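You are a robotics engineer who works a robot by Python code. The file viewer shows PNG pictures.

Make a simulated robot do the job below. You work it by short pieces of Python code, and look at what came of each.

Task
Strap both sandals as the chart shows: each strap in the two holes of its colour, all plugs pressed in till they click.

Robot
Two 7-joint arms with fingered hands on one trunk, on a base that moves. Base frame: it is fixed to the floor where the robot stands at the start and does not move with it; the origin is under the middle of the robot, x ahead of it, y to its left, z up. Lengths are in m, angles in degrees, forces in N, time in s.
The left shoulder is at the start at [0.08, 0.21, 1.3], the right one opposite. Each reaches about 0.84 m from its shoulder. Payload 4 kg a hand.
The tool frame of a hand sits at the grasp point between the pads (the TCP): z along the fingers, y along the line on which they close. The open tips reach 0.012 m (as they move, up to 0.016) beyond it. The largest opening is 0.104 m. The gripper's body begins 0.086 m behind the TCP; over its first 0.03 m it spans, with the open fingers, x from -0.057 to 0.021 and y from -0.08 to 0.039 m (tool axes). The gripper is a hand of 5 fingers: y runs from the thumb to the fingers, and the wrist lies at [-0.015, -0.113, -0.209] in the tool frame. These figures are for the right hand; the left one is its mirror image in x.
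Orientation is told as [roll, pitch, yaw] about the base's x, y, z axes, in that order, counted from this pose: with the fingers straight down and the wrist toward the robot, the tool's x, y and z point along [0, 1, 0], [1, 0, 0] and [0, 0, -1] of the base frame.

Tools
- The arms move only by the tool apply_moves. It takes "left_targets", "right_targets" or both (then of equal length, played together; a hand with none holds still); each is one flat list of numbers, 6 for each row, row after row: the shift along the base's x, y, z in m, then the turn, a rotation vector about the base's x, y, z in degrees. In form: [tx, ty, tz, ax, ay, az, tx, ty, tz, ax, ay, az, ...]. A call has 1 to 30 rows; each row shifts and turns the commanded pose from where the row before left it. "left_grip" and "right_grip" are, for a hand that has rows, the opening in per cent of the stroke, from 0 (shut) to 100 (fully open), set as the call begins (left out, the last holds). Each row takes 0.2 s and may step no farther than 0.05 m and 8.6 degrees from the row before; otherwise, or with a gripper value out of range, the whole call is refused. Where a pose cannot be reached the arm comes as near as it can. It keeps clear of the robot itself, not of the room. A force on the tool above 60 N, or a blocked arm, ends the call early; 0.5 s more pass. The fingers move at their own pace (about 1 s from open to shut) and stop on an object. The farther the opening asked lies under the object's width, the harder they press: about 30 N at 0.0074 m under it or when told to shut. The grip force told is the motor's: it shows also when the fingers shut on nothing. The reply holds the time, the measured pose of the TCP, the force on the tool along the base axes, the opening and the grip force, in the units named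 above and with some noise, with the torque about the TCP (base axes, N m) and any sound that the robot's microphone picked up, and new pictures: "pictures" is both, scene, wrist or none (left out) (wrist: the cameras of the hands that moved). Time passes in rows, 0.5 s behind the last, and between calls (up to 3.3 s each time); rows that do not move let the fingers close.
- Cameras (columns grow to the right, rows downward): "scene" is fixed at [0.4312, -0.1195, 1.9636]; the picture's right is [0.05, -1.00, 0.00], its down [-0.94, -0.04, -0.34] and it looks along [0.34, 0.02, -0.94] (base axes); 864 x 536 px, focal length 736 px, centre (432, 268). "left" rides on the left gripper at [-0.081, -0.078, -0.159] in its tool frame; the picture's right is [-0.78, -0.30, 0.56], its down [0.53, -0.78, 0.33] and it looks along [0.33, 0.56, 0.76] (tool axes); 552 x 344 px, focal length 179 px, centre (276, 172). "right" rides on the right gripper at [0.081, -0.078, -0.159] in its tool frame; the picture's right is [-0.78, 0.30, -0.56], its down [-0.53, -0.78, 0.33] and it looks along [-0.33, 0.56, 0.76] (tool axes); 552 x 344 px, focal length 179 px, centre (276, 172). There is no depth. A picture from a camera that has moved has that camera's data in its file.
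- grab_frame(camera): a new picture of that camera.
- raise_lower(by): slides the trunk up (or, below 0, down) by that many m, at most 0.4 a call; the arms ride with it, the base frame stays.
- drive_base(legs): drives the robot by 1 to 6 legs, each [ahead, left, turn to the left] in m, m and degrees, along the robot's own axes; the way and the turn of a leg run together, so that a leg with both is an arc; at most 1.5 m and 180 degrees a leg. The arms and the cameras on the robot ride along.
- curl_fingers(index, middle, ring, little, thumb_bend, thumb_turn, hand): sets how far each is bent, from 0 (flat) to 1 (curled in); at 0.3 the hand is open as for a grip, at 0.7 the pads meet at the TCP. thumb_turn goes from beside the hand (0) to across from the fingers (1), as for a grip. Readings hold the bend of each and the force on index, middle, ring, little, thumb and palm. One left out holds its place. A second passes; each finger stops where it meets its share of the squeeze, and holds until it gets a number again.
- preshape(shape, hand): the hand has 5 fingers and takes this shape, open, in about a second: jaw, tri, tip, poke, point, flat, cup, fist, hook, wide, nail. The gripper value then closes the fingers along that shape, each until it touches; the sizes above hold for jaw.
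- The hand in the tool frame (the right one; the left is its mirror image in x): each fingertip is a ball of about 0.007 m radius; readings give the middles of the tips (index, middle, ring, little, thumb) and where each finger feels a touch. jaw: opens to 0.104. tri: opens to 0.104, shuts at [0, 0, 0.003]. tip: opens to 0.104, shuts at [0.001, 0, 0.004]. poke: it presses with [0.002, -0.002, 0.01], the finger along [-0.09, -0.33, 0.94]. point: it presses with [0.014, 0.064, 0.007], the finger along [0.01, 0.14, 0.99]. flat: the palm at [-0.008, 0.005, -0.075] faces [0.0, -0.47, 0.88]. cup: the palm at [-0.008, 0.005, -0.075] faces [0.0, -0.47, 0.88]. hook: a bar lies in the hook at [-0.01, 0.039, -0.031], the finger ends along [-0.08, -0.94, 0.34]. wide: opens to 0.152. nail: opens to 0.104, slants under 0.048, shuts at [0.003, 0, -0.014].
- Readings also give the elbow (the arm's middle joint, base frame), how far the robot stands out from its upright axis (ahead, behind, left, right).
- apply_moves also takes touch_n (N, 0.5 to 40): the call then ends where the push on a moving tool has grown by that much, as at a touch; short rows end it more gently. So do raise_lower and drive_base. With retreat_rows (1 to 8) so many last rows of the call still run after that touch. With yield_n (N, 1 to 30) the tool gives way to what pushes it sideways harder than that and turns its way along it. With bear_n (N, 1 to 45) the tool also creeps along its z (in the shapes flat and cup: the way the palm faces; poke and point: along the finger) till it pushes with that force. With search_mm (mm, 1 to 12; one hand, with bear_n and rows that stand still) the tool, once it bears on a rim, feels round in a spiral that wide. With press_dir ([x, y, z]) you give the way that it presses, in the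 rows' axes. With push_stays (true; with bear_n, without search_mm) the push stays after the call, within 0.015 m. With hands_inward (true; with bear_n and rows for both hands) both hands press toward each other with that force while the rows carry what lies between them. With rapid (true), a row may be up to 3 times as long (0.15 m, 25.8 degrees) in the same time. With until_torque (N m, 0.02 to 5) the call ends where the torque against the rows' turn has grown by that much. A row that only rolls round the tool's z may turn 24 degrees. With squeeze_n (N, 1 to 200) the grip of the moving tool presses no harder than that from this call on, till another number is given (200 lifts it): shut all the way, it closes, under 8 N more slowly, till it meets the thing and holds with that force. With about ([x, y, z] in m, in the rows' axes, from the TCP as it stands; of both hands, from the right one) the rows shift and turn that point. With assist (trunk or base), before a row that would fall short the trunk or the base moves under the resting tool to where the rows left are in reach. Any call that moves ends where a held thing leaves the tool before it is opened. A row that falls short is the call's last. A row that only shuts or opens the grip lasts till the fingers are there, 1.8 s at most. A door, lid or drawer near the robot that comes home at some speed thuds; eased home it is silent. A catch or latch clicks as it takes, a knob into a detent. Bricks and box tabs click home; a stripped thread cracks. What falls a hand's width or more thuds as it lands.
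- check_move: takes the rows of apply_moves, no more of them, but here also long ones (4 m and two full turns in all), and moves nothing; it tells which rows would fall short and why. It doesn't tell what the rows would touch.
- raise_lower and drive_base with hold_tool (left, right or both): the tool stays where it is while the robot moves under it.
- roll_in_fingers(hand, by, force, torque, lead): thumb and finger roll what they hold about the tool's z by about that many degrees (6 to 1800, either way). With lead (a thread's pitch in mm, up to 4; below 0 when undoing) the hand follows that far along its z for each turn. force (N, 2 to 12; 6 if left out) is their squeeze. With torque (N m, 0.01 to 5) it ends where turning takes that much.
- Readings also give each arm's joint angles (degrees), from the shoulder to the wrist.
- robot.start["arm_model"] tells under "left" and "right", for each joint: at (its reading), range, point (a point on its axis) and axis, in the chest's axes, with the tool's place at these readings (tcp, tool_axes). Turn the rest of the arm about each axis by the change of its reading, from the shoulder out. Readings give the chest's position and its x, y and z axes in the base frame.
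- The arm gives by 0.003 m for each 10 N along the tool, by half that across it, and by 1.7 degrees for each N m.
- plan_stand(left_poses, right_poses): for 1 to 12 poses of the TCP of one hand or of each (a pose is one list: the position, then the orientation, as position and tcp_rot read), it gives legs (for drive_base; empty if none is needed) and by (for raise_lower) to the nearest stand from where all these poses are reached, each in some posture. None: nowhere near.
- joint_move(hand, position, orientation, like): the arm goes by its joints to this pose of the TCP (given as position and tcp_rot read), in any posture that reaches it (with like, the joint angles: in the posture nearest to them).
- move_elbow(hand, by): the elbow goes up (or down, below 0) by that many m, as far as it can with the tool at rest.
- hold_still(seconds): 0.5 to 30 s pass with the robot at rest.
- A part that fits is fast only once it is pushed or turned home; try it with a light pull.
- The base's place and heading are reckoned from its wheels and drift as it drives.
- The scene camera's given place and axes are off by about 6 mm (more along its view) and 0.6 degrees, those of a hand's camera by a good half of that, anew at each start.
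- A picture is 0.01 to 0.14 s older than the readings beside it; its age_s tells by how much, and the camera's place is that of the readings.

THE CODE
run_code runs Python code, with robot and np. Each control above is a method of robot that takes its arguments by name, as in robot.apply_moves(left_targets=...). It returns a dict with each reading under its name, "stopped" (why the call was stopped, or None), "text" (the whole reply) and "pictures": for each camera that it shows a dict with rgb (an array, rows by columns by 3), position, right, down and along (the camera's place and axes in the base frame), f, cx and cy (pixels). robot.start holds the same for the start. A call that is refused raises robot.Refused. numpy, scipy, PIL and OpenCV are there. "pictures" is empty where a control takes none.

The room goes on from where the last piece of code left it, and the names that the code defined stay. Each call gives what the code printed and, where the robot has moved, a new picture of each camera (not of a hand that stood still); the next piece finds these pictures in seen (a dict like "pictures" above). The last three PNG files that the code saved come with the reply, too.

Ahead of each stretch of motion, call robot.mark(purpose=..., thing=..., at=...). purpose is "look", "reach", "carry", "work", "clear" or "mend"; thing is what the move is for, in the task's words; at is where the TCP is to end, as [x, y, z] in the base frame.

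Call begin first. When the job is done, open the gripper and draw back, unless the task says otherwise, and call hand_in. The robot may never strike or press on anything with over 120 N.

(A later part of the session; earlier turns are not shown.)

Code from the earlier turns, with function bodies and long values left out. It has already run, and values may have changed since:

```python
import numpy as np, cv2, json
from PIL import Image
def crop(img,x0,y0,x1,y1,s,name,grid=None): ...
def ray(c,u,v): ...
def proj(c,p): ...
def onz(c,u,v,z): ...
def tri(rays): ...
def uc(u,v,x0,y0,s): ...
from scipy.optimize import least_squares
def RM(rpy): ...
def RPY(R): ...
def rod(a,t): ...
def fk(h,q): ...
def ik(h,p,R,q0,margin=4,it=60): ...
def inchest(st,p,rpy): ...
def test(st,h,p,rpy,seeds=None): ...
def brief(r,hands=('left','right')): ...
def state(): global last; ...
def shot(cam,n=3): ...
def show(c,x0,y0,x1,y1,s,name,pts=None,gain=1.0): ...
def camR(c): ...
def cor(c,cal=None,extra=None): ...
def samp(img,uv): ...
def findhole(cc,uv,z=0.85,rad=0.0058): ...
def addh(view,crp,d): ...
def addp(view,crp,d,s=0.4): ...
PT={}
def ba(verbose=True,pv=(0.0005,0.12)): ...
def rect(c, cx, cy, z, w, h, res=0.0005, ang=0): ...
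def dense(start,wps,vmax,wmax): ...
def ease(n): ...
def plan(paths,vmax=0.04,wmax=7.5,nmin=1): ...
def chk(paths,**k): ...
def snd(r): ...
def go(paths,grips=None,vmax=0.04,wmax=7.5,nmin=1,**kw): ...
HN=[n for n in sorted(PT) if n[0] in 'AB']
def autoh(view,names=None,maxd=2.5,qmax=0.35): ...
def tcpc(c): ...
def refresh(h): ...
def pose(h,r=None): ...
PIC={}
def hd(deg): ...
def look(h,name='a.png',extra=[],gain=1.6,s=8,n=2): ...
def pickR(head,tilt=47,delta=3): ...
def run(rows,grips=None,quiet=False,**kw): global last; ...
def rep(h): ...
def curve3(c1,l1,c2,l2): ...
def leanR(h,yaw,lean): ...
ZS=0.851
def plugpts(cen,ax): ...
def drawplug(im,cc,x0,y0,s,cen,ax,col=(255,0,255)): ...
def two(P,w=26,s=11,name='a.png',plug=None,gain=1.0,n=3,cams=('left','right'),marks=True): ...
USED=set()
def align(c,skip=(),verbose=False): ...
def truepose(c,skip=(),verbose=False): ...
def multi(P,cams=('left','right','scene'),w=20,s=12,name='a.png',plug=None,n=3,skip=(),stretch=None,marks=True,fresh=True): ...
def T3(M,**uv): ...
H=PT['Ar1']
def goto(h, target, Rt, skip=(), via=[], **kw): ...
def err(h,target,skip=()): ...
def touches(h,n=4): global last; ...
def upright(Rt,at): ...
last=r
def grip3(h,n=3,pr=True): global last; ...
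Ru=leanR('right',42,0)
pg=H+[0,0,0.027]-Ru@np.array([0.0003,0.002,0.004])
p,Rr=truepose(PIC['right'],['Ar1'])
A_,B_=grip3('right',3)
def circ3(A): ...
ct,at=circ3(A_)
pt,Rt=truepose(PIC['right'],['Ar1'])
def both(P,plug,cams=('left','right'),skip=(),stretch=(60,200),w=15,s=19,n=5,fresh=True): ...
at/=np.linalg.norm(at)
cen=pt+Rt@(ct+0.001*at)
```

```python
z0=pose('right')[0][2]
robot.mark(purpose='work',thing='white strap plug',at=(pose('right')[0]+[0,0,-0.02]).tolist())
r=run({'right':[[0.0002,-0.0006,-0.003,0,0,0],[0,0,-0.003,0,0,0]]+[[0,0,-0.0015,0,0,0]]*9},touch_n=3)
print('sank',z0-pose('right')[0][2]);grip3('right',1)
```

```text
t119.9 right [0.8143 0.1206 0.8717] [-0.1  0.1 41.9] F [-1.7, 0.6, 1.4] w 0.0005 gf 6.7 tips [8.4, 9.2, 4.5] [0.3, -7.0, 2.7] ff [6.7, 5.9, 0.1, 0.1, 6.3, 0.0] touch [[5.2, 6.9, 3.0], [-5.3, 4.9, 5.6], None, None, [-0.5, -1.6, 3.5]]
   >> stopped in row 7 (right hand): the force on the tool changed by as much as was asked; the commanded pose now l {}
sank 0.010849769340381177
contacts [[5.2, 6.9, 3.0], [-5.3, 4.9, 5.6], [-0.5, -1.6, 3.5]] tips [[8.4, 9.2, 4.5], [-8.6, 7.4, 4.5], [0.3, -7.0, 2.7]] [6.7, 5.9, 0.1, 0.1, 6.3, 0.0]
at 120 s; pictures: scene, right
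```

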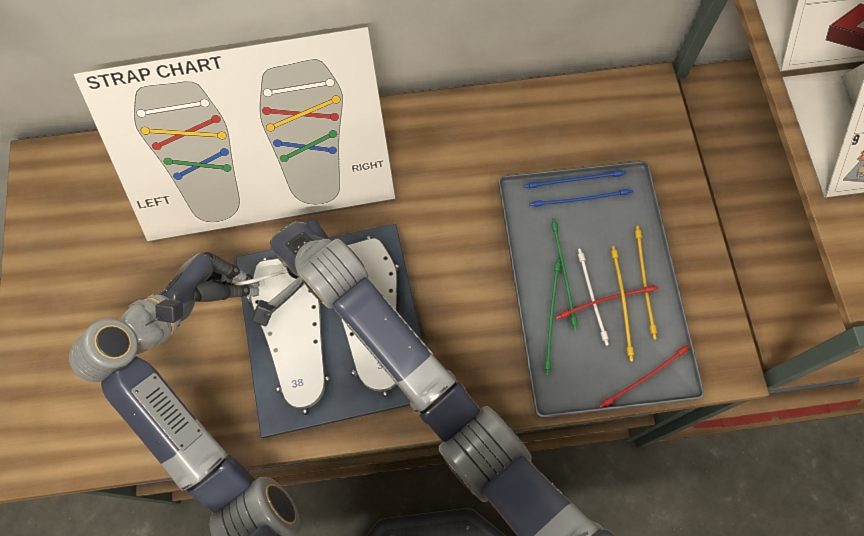

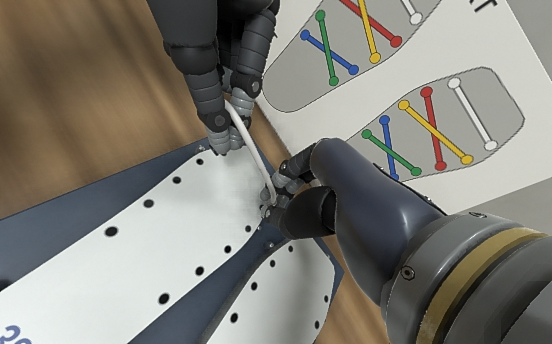

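```python
def meanF(h,s=0.5):
    global last
    last=robot.hold_still(seconds=s);return np.array(last[h+'_mean force'])
F=meanF('right');print(F)
d=np.r_[F[:2]/max(np.linalg.norm(F[:2]),1)*0.0009,0]
r=run({'right':[np.r_[d+[0,0,-0.0005],0,0,0]]+[[0,0,-0.001,0,0,0]]*6},touch_n=4)
print('sank',z0-pose('right')[0][2]);print(meanF('right'));grip3('right',1)
M=multi(np.array([H+[0,0,0.012],H]),cams=('left','right'),skip=['Ar1'],stretch=(20,200),w=15,s=16,n=2)
```

```text
[-0.79  0.81  0.62]
t123.0 right [0.8128 0.1195 0.8692] [-0.1  0.1 42. ] F [-2.2, 1.6, 1.8] w 0.0006 gf 7.2 tips [8.5, 8.2, 3.1] [-0.9, -6.6, 3.5] ff [6.3, 3.4, 0.1, 0.0, 6.4, 0.0] touch [[5.3, 6.1, 3.0], [-3.4, 4.3, 3.9], None, None, [-0.2, -1.2, 3.9]]
   >> stopped in row 7 (right hand): the force on the tool changed by as much as was asked; the commanded pose now l {}
sank 0.013268040630019073
[-2.08  1.51  1.14]
contacts [[4.6, 6.6, 2.9], [-4.1, 5.2, 3.7], [0.3, -0.9, 4.8]] tips [[8.5, 8.2, 3.1], [-9.1, 5.7, 4.4], [-0.9, -6.6, 3.5]] [6.6, 3.2, 0.0, 0.0, 6.3, 0.0]
at 124 s; pictures: scene, a.png
```

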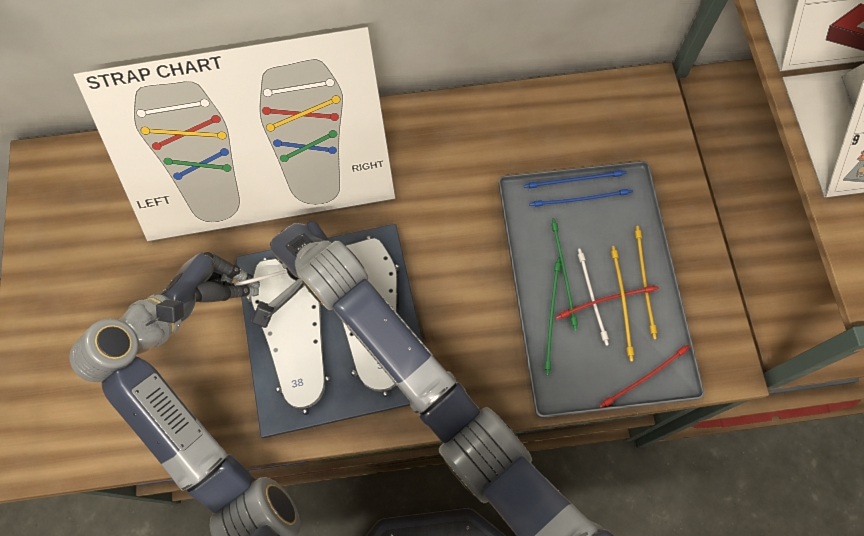

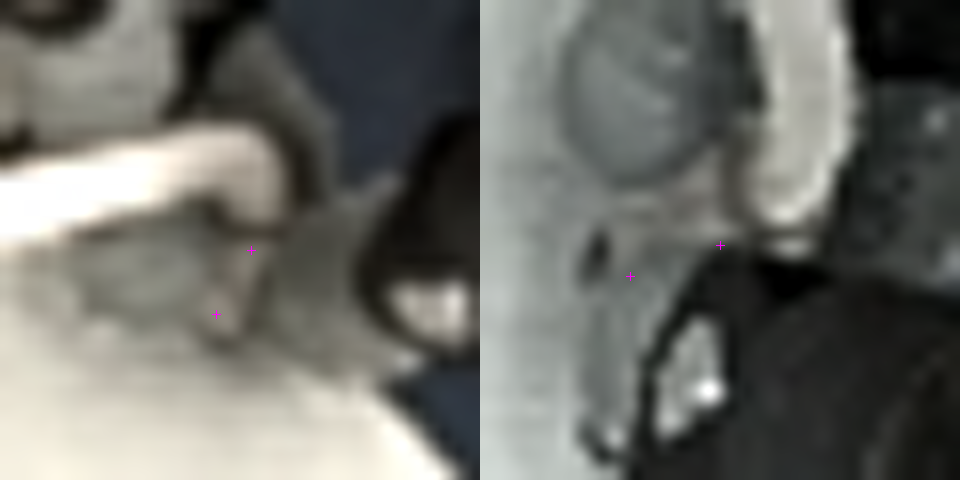

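```python
A_,B_=grip3('right',4);ct,_=circ3(A_)
pt,Rt=truepose(PIC['right'],['Ar1'],True);print(ct*1000,'ct-H',(pt+Rt@ct-H)*1000,last['right_mean force'],last['right_ft_torque'])
print('top',[T3(M,left=(248,195),right=(790,178))[0]-H])
```

```text
contacts [[4.6, 6.3, 3.2], [-3.9, 5.3, 3.9], [0.0, -0.8, 4.1]] tips [[8.5, 8.2, 3.1], [-9.1, 5.7, 4.4], [-0.6, -6.6, 3.1]] [6.5, 3.1, 0.1, 0.0, 6.2, 0.1]
right 13 holes [ 0.4 -1.2 -0.3  0.2 -0.4 -0.9] rms 0.04
[0.5955 3.8432 3.6919] ct-H [-0.2941  1.8291 15.1535] [-1.81, 1.73, 0.55] [0.02, 0.03, 0.03]
top [array([0.0011, 0.0025, 0.0204])]
at 125 s; pictures: scene
```

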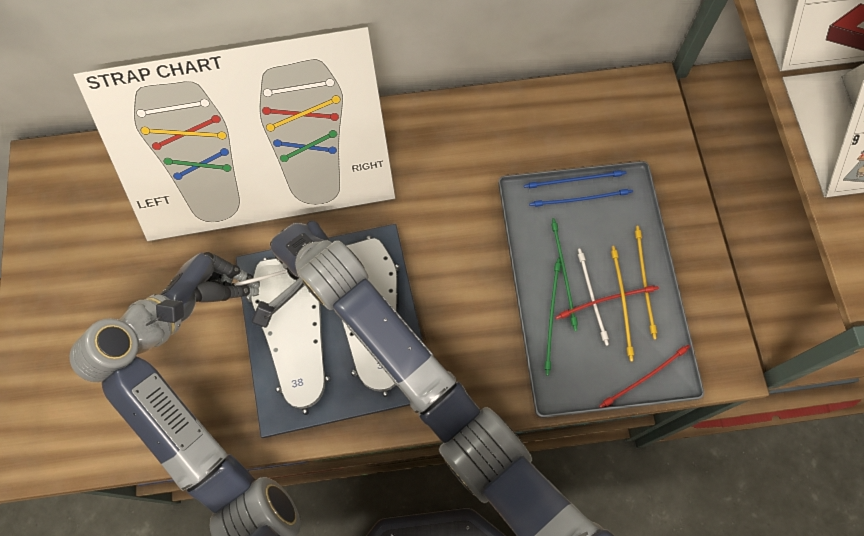

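```python
R2=leanR('right',42,9)
pg=H+[0,0.0003,0.0147]-R2@ct
r=goto('right',pg,R2,['Ar1'],vmax=0.002,wmax=2.5)
print(meanF('right'));pt,Rt=truepose(refresh('right'),['Ar1']);print('ct-H',(pt+Rt@ct-H)*1000)
r=run({'right':[[0,0,-0.001,0,0,0]]*7},touch_n=8,squeeze_n=10)
print(meanF('right'));pt,Rt=truepose(refresh('right'),['Ar1']);print('ct-H',(pt+Rt@ct-H)*1000);grip3('right',1)
```

```text
t126.4 right [0.8152 0.1196 0.8705] [ 9.2 -0.1 41.7] F [-1.6, 1.4, 2.7] w 0.0 gf 6.8 tips [9.0, 9.0, 3.9] [-0.6, -6.6, 3.2] ff [7.1, 3.7, 0.1, 0.1, 6.7, 0.0] touch [[4.7, 6.3, 2.9], [-3.6, 5.2, 5.3], None, None, [0.6, -1.0, 3.3]]
[-1.76  1.91  2.59]
ct-H [ 0.4793  0.6921 15.7571]
t128.4 right [0.8134 0.1186 0.8667] [ 9.4 -0.2 41.9] F [-5.0, 0.5, 7.6] w 0.0001 gf 9.8 tips [10.1, 9.3, 4.3] [-1.0, -3.9, 1.9] ff [6.9, 2.3, 0.0, 0.0, 9.5, 0.0] touch [[6.0, 8.7, 3.2], [-2.6, 5.2, 1.5], None, None, [0.8, 1.3, 3.7]]
[-4.86  0.47  7.7 ]
ct-H [-0.6667  0.2715 13.0513]
contacts [[5.5, 9.0, 2.5], [-2.5, 4.2, 0.5], [0.7, 0.6, 3.4]] tips [[10.1, 9.3, 4.3], [-8.9, 0.9, 1.1], [-1.0, -3.9, 1.9]] [7.0, 2.1, 0.0, 0.0, 9.6, 0.1]
at 130 s; pictures: scene, right
```

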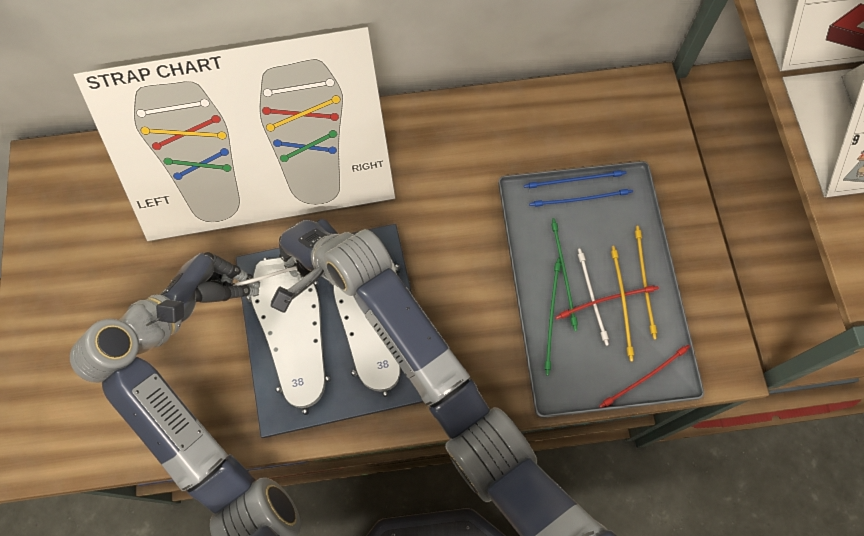

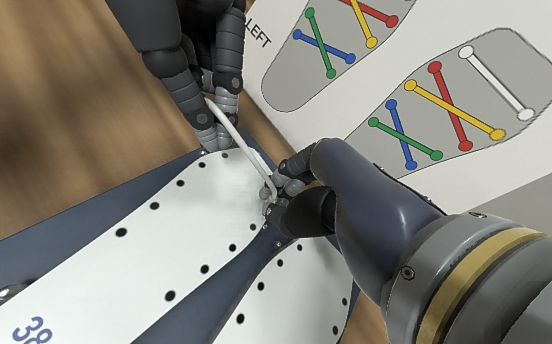

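```python
M=multi(np.array([H+[0,0,0.012],H]),cams=('left','right'),skip=['Ar1'],stretch=(20,220),w=17,s=17,n=3)
cs_,_=shot('scene',2);cc=cor(cs_)
for n in('Al3','Al4','Al5','Ar3','Ar4','Ar5','Bl3','Br4'):
    u,mx,dia,q=findhole(cc,proj(cc,PT[n]),ZS);print(n,((onz(cc,*u,ZS)-PT[n])*1000).round(1),round(q,2),end='; ')
```

```text
Al3 [ 1.1  0.2 -0. ] 0.04; Al4 [ 1.2  0.2 -0. ] 0.1; Al5 [ 1.1 -0.1 -0. ] 0.07; Ar3 [ 1.4  0.1 -0. ] 0.05; Ar4 [ 1.3  0.1 -0. ] 0.02; Ar5 [ 1.3 -0.  -0. ] 0.03; Bl3 [ 0.   0.1 -0. ] 0.04; Br4 [ 2.4 -6.4 -0. ] 1.02;
at 139 s; pictures: a.png
```

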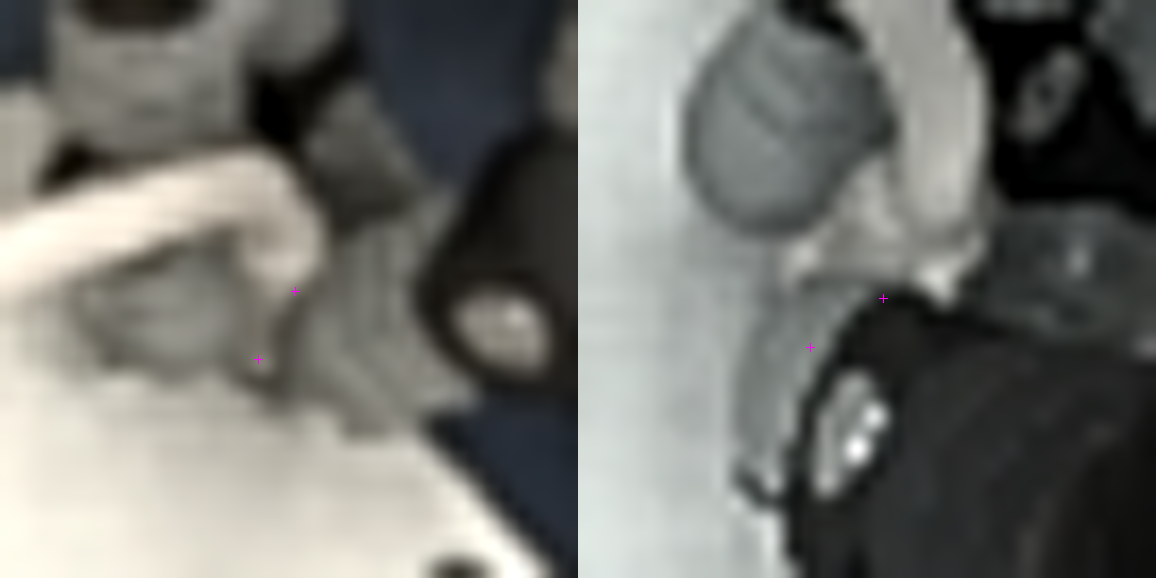

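```python
PT0={n:PT[n].copy() for n in HN}
def track(verbose=True):
    c,_=shot('scene',2);cc=cor(c);PIC['scene']=c
    for s_ in 'AB':
        P=[];Q=[]
        for n in HN:
            if n[0]!=s_ or n in USED:continue
            u0=proj(cc,PT[n]);u,mx,dia,q=findhole(cc,u0,ZS)
            if u is None or mx<60 or q>.2 or not .0052<dia<.0069 or np.linalg.norm(u-u0)>2.5:continue
            P.append(PT0[n][:2]);Q.append(onz(cc,*u,ZS)[:2])
        if len(P)<2:
            if verbose:print(s_,'not seen')
            continue
        P=np.array(P);Q=np.array(Q);m=np.mean([PT0[n][:2] for n in HN if n[0]==s_],0)
        T=lambda x,P:(P-m)@np.array([[np.cos(x[2]),np.sin(x[2])],[-np.sin(x[2]),np.cos(x[2])]])+m+x[:2]
        x=least_squares(lambda x:np.r_[((T(x,P)-Q)/.00012).ravel(),x[2]/.01],np.zeros(3),x_scale=1e-3,loss='soft_l1').x
        for n in HN:
            if n[0]==s_:PT[n]=np.r_[T(x,PT0[n][None,:2])[0],ZS]
        if verbose:print(s_,len(P),'holes; shift',(x[:2]*1000).round(1),'turn',np.degrees(x[2]).round(2),end='; ')
    if verbose:print()
track();H=PT['Ar1']
p,Rl=pose('left');refresh('right')
TG=np.array([0.0003,0.003,0.0037])
R2=leanR('right',42,0)
pt,Rt=truepose(PIC['right'],['Ar1']);off=pose('right')[0]-pt
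pg=H+[0,0,0.016]-R2@TG
robot.mark(purpose='mend',thing='white strap plug',at=pg.tolist())
r=go({'left':[(p+[0.012,-0.012,-0.012],Rl)]},vmax=0.006)
r=go({'right':[(pose('right')[0]+[0,0,0.0005],pose('right')[1]),(pg+off+[0,0,-0.0025],R2)]},{'right':9},vmax=0.001,wmax=3)
track();H=PT['Ar1']
M=multi(np.array([H+[0,0,0.014],H,H+[0,0,0.02]]),cams=('left','right'),skip=['Ar1'],stretch=(20,220),w=17,s=17,n=3)
e=err('right',pg,['Ar1'])
```

```text
A 7 holes; shift [1.2 0.1] turn 0.21; B 3 holes; shift [0.  0.1] turn 0.06; 
t146.0 left [0.7817 0.1697 0.9046] [-45.   -0.2   9.9] F [0.0, -0.6, 0.3] w 0.0001 gf 9.7 tips [-2.2, 3.7, 3.5] [4.1, -3.6, 3.6] ff [0.1, 0.1, 0.1, 0.0, 0.1, 0.1] touch None
t148.3 right [0.8161 0.119  0.8653] [-0.4  0.2 42. ] F [-0.8, 0.1, 3.5] w 0.009 gf 0.0 tips [9.1, 11.8, 3.8] [0.1, -11.5, 2.6] ff [0.0, 2.2, 0.0, 0.1, 1.0, 0.0] touch [None, [-6.9, 11.8, 12.4], None, None, [3.5, -14.6, 12.8]]
A 5 holes; shift [1.2 0.1] turn 0.19; B 3 holes; shift [-0.1  0.1] turn -0.09; 
left to go (mm) [-1.6  0.5  6.2]
at 153 s; pictures: scene, right, left, a.png
```

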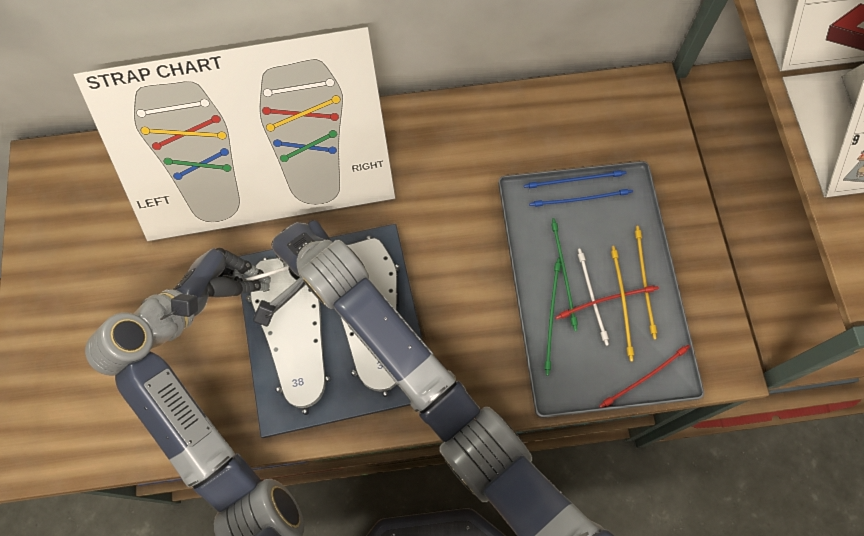

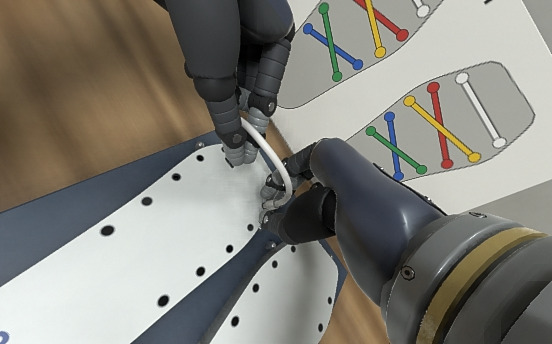

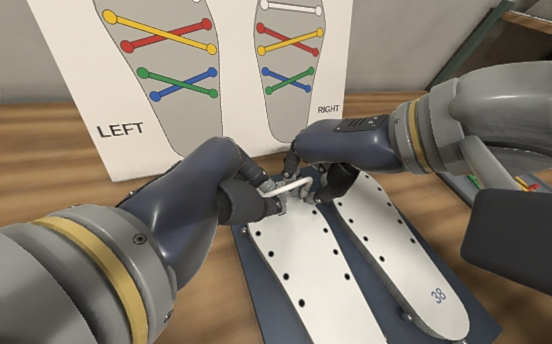

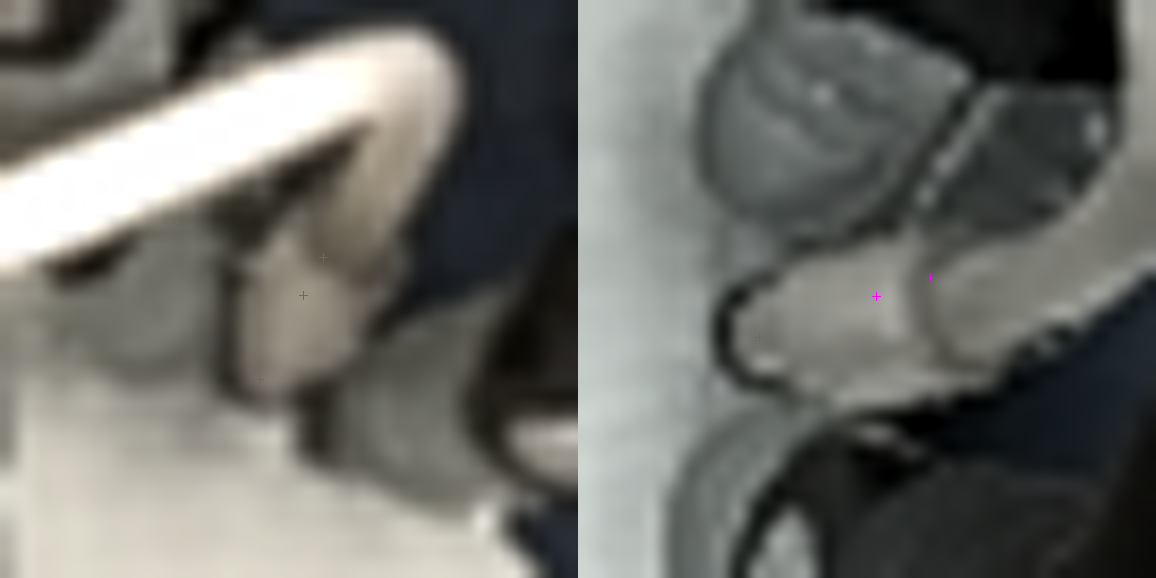

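```python
t=T3(M,left=(345,250),right=(962,305));print(t,(t[0]-H)*1000)
r=run({'right':[np.r_[e/2+[0,0,0.0004],0,0,0]]*2})
e=err('right',pg,['Ar1'])
M=multi(np.array([H+[0,0,0.014],H,H+[0,0,0.02]]),cams=('left','right'),skip=['Ar1'],stretch=(20,220),w=17,s=17,n=3)
```

```text
(array([0.8183, 0.1189, 0.8711]), [0.0003, 0.0003]) [ 0.9598 -2.2365 20.07  ]
t158.4 right [0.8158 0.119  0.8708] [-0.3  0.3 41.9] F [0.5, -1.1, 0.0] w 0.012 gf 0.1 tips [7.8, 11.4, 2.6] [-0.2, -12.4, 2.3] ff [0.0, 0.0, 0.0, 0.1, 0.1, 0.1] touch None
left to go (mm) [-0.2 -0.4  0.6]
at 162 s; pictures: scene, right, a.png
```

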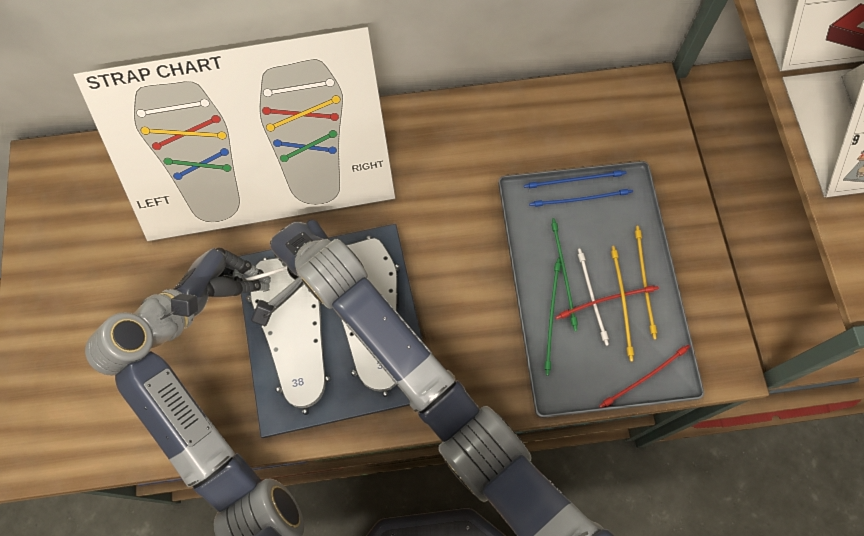

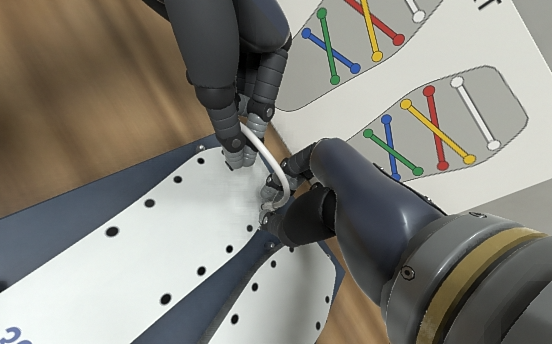

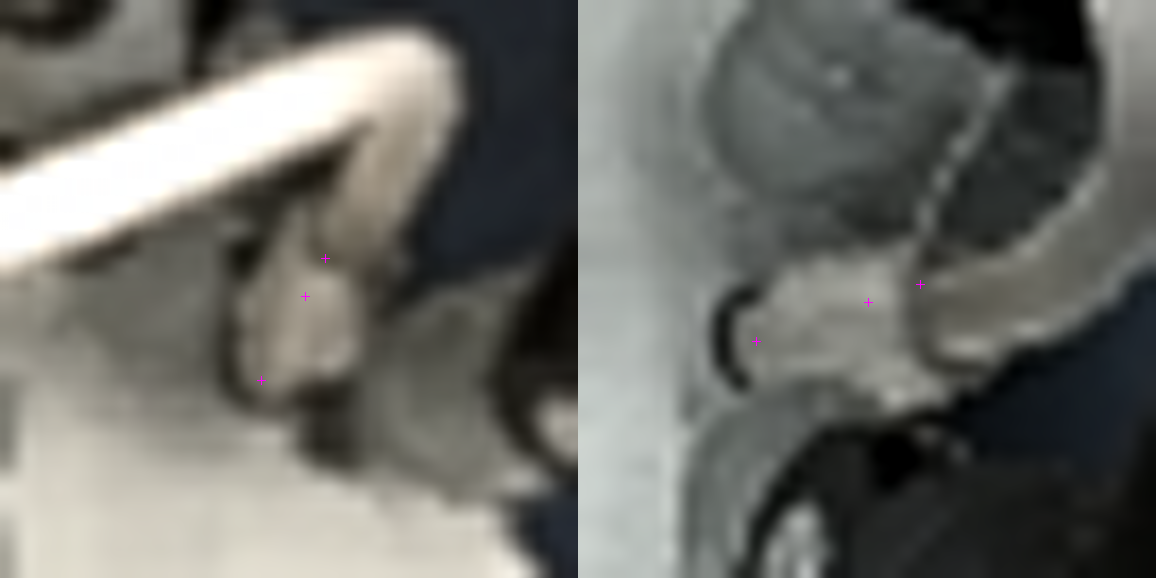

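```python
def st(h,H,skip=(),n=1):
    A_,B_=grip3(h,n,False);pt,Rt=truepose(PIC[h],skip)
    s=f"F {last.get(h+'_mean force',last[h+'_contact_force'])} ff {last[h+'_finger forces']} tcp-H {((pt-H)*1000).round(1)} tips {(B_*1000).round(1).tolist()}"
    if A_ is not None:
        ct,_=circ3(A_);s+=f" ct {(ct*1000).round(1)} ct-H {((pt+Rt@ct-H)*1000).round(1)}"
    else: s+=f" touch {last.get(h+'_touch')}"
    print(s)
robot.mark(purpose='work',thing='white strap plug',at=(pose('right')[0]+[0,0,-0.006]).tolist())
r=run({'right':[[0,0,0.0005,0,0,0],[0]*6,[0]*6]},{'right':0},squeeze_n=5,quiet=True);st('right',H,['Ar1'])
r=run({'right':[[0,0,-0.001,0,0,0]]*4},touch_n=9,quiet=True);st('right',H,['Ar1'])
```

```text
F [-0.26, -0.36, 0.06] ff [1.3, 2.4, 0.0, 0.0, 3.0, 0.0] tcp-H [-2.  -1.7 19. ] tips [[8.9, 5.9, 3.7], [-8.3, 8.5, 4.4], [-0.2, -9.8, 3.0]] ct [-1.1  1.5  3.5] ct-H [-0.1 -1.5 15.5]
F [0.2, -0.3, 3.5] ff [1.1, 3.8, 0.0, 0.1, 4.9, 0.0] tcp-H [-2.1 -1.3 17.4] tips [[9.2, 5.6, 3.2], [-8.3, 8.5, 4.4], [0.0, -9.5, 2.7]] ct [-1.1  1.4  4.1] ct-H [-0.3 -1.2 13.3]
at 166 s; pictures: scene, right
```

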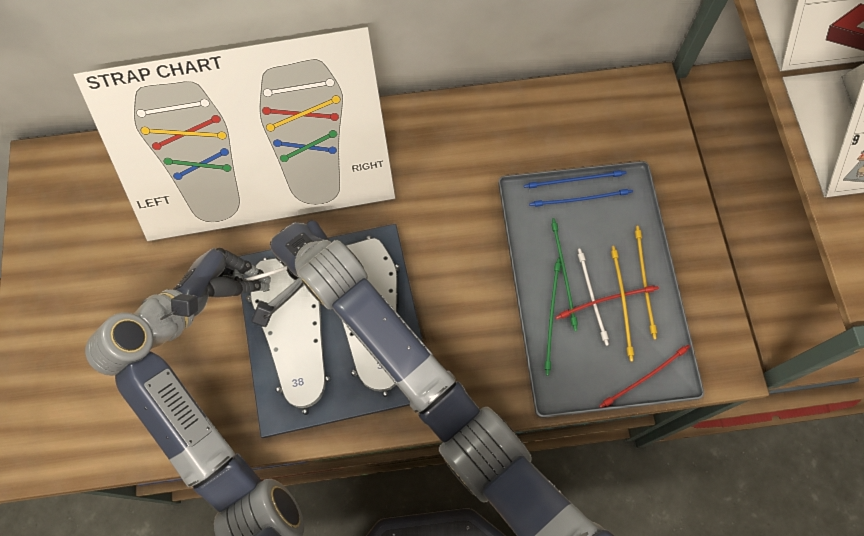

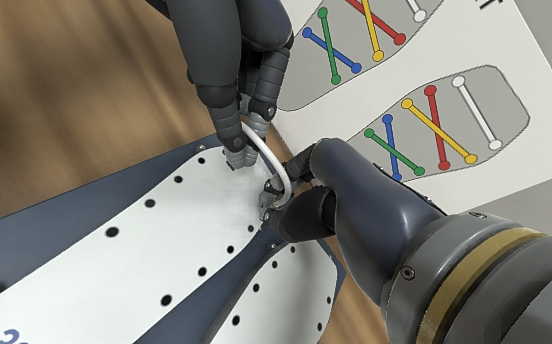

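```python
r=run({'right':[[0.0002,0.0006,-0.001,0,0,0]]*2+[[0,0,-0.001,0,0,0]]*2},touch_n=9,squeeze_n=7,quiet=True);st('right',H,['Ar1'])
```

```text
F [-0.8, -1.1, 4.7] ff [1.8, 4.9, 0.0, 0.0, 7.7, 0.0] tcp-H [-1.7 -0.4 15.6] tips [[8.1, 4.3, 2.5], [-8.3, 8.5, 4.4], [0.6, -9.3, 1.6]] ct [-1.6  2.3  3.3] ct-H [ 1.  -0.  12.3]
at 167 s; pictures: scene
```

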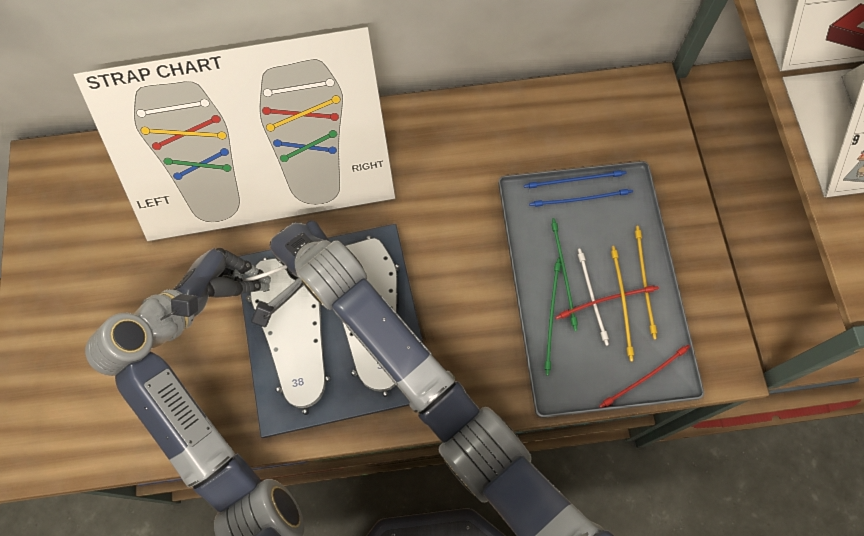

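```python
M=multi(np.array([H+[0,0,0.014],H,H+[0,0,0.02]]),cams=('left','right'),skip=['Ar1'],stretch=(20,220),w=17,s=17,n=2)
print(meanF('right'));st('right',H,['Ar1'])
```

```text
[-0.65 -1.23  5.18]
F [-0.65, -1.23, 5.18] ff [1.8, 5.0, 0.1, 0.0, 7.8, 0.0] tcp-H [-1.7 -0.4 15.6] tips [[8.1, 4.3, 2.5], [-8.3, 8.5, 4.4], [0.6, -9.3, 1.6]] ct [-2.3  1.7  3.1] ct-H [ 1.1 -0.9 12.5]
at 167 s; pictures: scene, a.png
```

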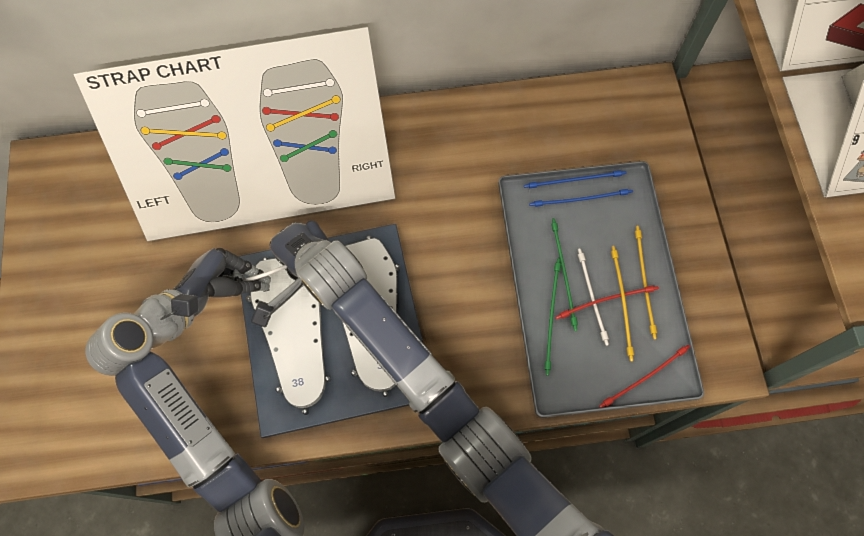

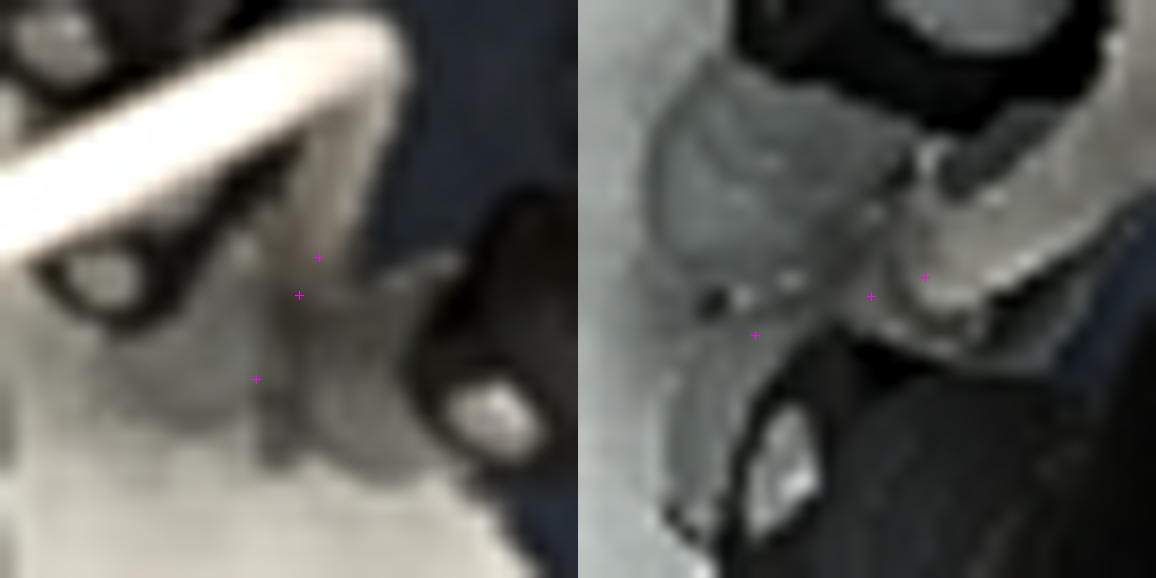

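```python
robot.mark(purpose='mend',thing='white strap plug',at=(H+[0,0,0.015]).tolist())
r=run({'right':[[0,0,0.002,0,0,0],[0,0,0.001,0,0,0]]},{'right':30},quiet=True)
p,Rl=pose('left');pr_,Rr=pose('right')
r=go({'right':[(pr_+[0,0,0.006],Rr)],'left':[(p+[-0.003,0.003,0.002],Rl)]},vmax=0.004,quiet=True)
last=robot.preshape(shape='nail',hand='right')
refresh('right')
NC={'right':np.array([0.0028,-0.0015,-0.007]),'left':np.array([-0.0028,-0.0015,-0.007])}
R2=leanR('right',42,0)
pg=H+[0,0,0.0245]-R2@NC['right']
r=goto('right',pg,R2,['Ar1'],grips={'right':14},vmax=0.002,nmin=5)
track();H=PT['Ar1']
M=multi(np.array([H+[0,0,0.014],H,H+[0,0,0.02]]),cams=('left','right'),skip=['Ar1'],stretch=(20,220),w=20,s=14,n=3)
e=err('right',pg,['Ar1'])
```

```text
t174.6 right [0.8204 0.1209 0.8668] [ 0.1 -0.  42. ] F [0.3, -0.6, 0.6] w 0.0148 gf 0.0 tips [3.0, 13.7, -13.7] [2.3, -14.2, -14.6] ff [0.0, 0.0, 0.1, 0.0, 0.0, 0.0] touch None
A 5 holes; shift [1.2 0.1] turn 0.21; B 3 holes; shift [-0.1  0.1] turn -0.04; 
left to go (mm) [0.1 0.4 0.6]
at 175 s; pictures: scene, right, left, a.png
```

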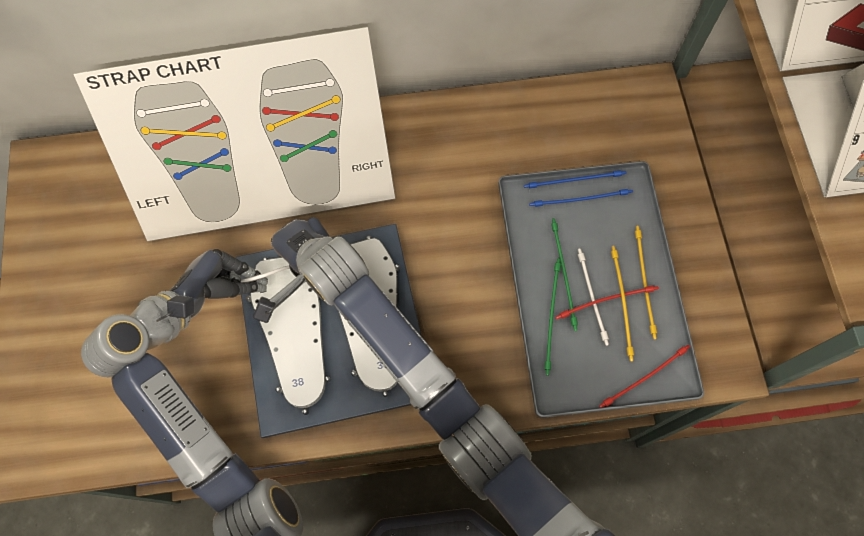

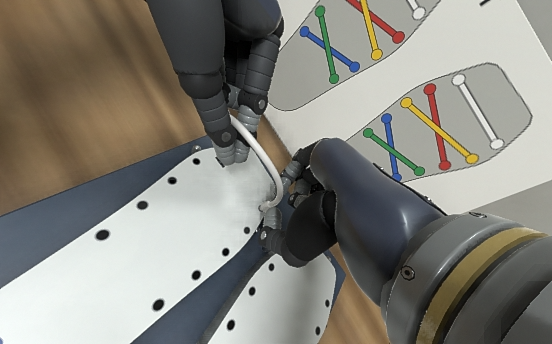

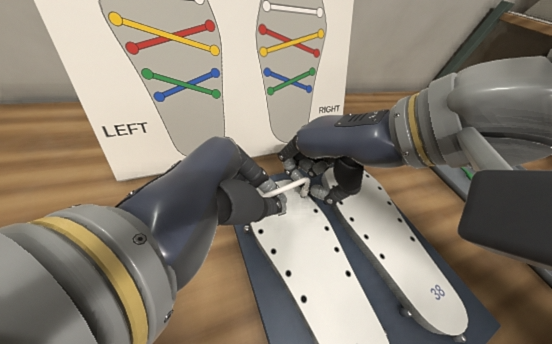

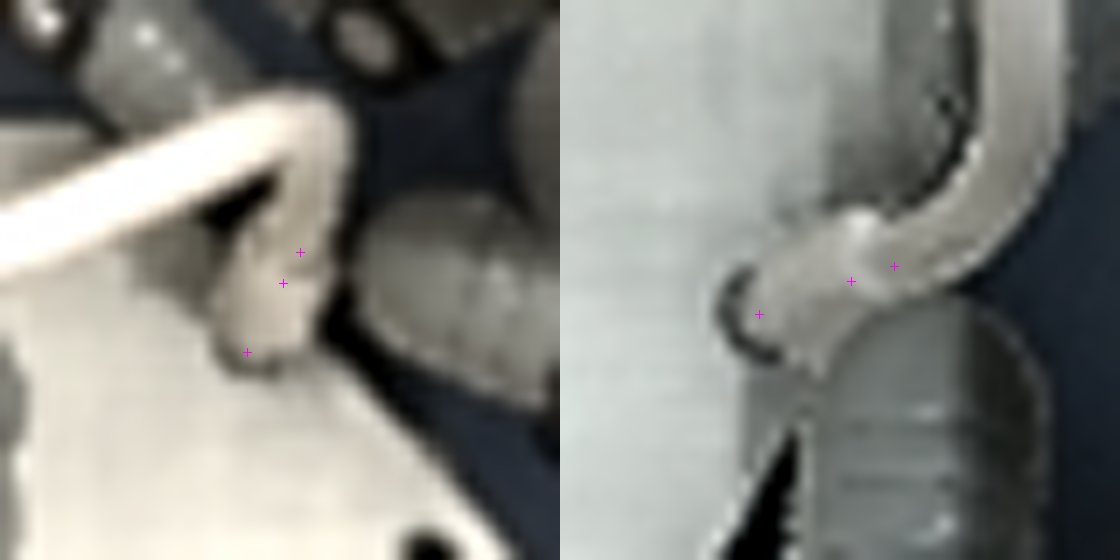

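```python
def st2(h,H,skip=()):
    pt,Rt=truepose(PIC[h],skip);ft=np.array(last[h+'_fingertips'])*1000;tc=last.get(h+'_touch')
    print('t',last['t'],'F',last.get(h+'_mean force',last[h+'_contact_force']),'ff',last[h+'_finger forces'],'nail-H',((pt+Rt@NC[h]-H)*1000).round(1),'tips',ft[0].round(1).tolist(),ft[4].round(1).tolist(),'touch',None if not tc else [None if t is None else (np.array(t)*1000).round(1).tolist() for t in tc])
robot.mark(purpose='work',thing='white strap plug',at=(H+[0,0,0.007]).tolist())
r=run({'right':[[0]*6]*2},{'right':0},squeeze_n=3,quiet=True);st2('right',H,['Ar1'])
r=run({'right':[[0,0,-0.0015,0,0,0]]*6},touch_n=5,quiet=True);st2('right',H,['Ar1'])
```

```text
t 175.9 F [0.1, 0.22, 0.53] ff [0.0, 0.0, 0.0, 0.0, 0.0, 0.1] nail-H [-0.4  0.  24.2] tips [3.7, 5.6, -13.4] [2.7, -11.0, -14.8] touch None
   >> stopped in row 6 (right hand): the force on the tool changed by as much as was asked; the commanded pose now l {}
t 178.4 F [-0.4, 0.6, 3.4] ff [0.0, 0.0, 0.0, 0.1, 0.0, 0.0] nail-H [ 0.   0.2 22.1] tips [4.1, 6.2, -13.7] [2.7, -11.0, -14.8] touch None
at 179 s; pictures: scene, right
```

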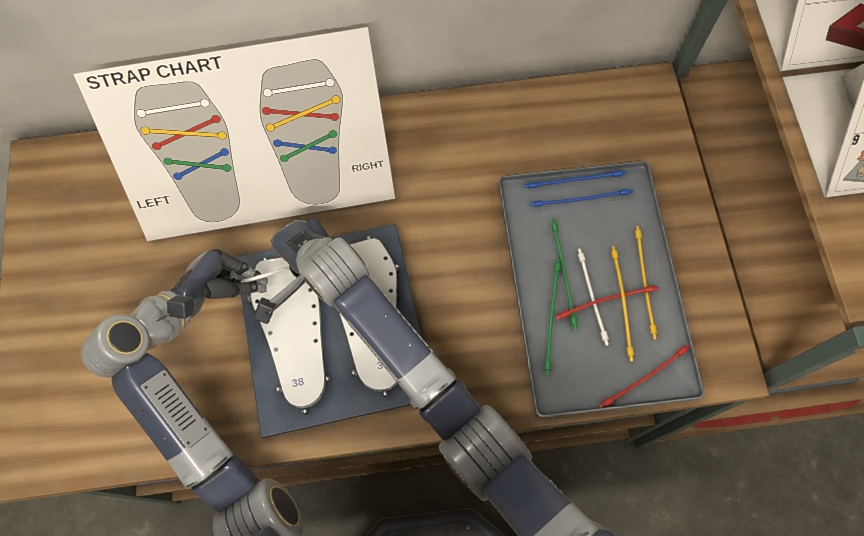

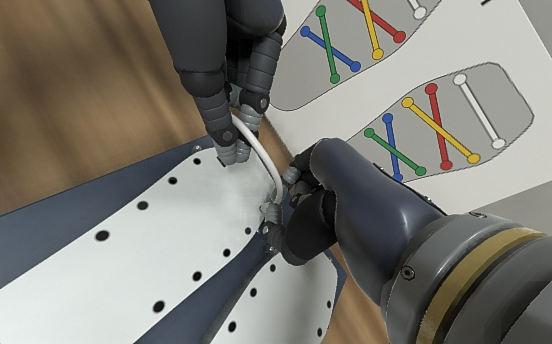

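```python
r=run({'right':[[0,0,-0.0015,0,0,0]]*7},touch_n=7,quiet=True);st2('right',H,['Ar1'])
```

```text
>> stopped in row 7 (right hand): the force on the tool changed by as much as was asked; the commanded pose now l {}
t 185.1 F [-0.8, 0.3, 3.5] ff [0.0, 0.1, 0.1, 0.0, 0.1, 0.0] nail-H [ 0.6  0.9 19.7] tips [4.1, 6.2, -13.7] [3.1, -9.7, -16.6] touch None
at 186 s; pictures: scene
```

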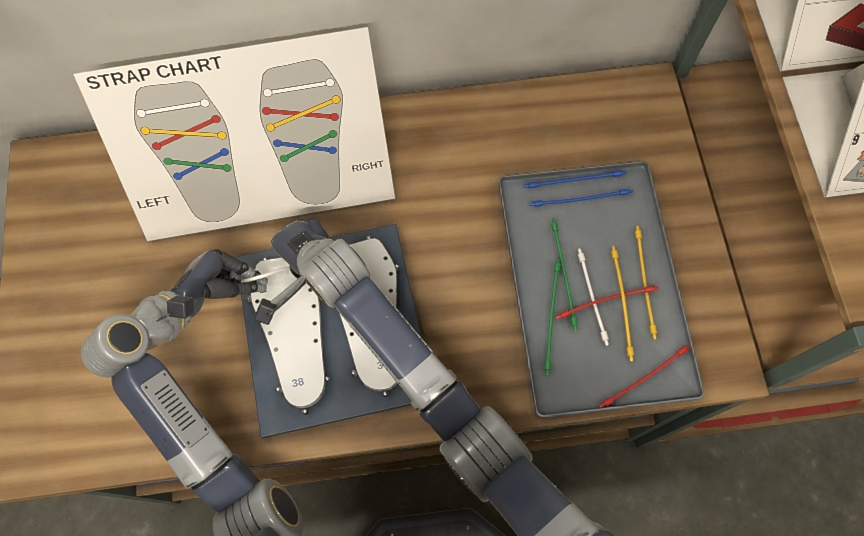

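```python
M=multi(np.array([H+[0,0,0.014],H,H+[0,0,0.02]]),cams=('left','right'),skip=['Ar1'],stretch=(20,220),w=20,s=14,n=3)
print(last['right_gripper_force'],last['right_gripper_width'],last['right_bend'],last['right_ft_torque'])
```

```text
3.2 0.0017 [0.76, 0.97, 0.98, 1.0, 0.5, 1.0] [-0.02, 0.06, -0.01]
at 192 s; pictures: a.png
```

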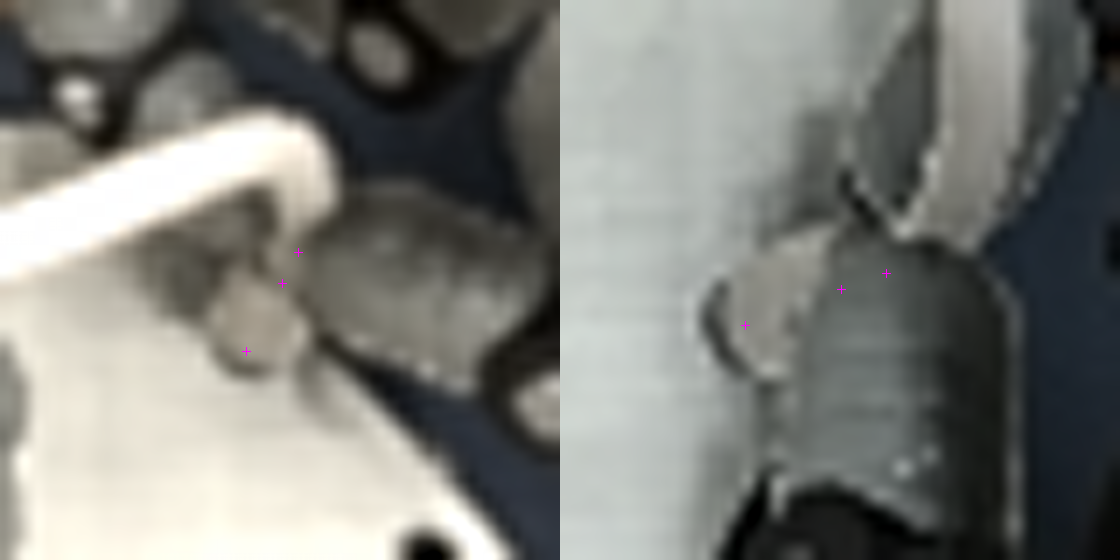

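```python
r=run({'right':[[0]*6]*5},bear_n=15,press_dir=[0,0,-1],quiet=True);st2('right',H,['Ar1'])
print([l for l in r['text'].split('\n') if not l.startswith(('left','right','chest','trunk','robot','stands'))])
M=multi(np.array([H+[0,0,0.014],H,H+[0,0,0.02]]),cams=('left','right'),skip=['Ar1'],stretch=(20,220),w=20,s=14,n=1)
```

```text
>>  {'heard': 'snap'}
t 197.4 F [-0.13, 0.34, 8.51] ff [1.2, 0.1, 0.0, 0.0, 0.0, 0.0] nail-H [-0.   0.7 13.4] tips [4.1, 6.2, -13.7] [3.1, -9.7, -16.6] touch [[3.9, 0.4, -7.3], None, None, None, None]
['t: 197.4', 'heard: snap']
at 197 s; pictures: scene, right, a.png
```

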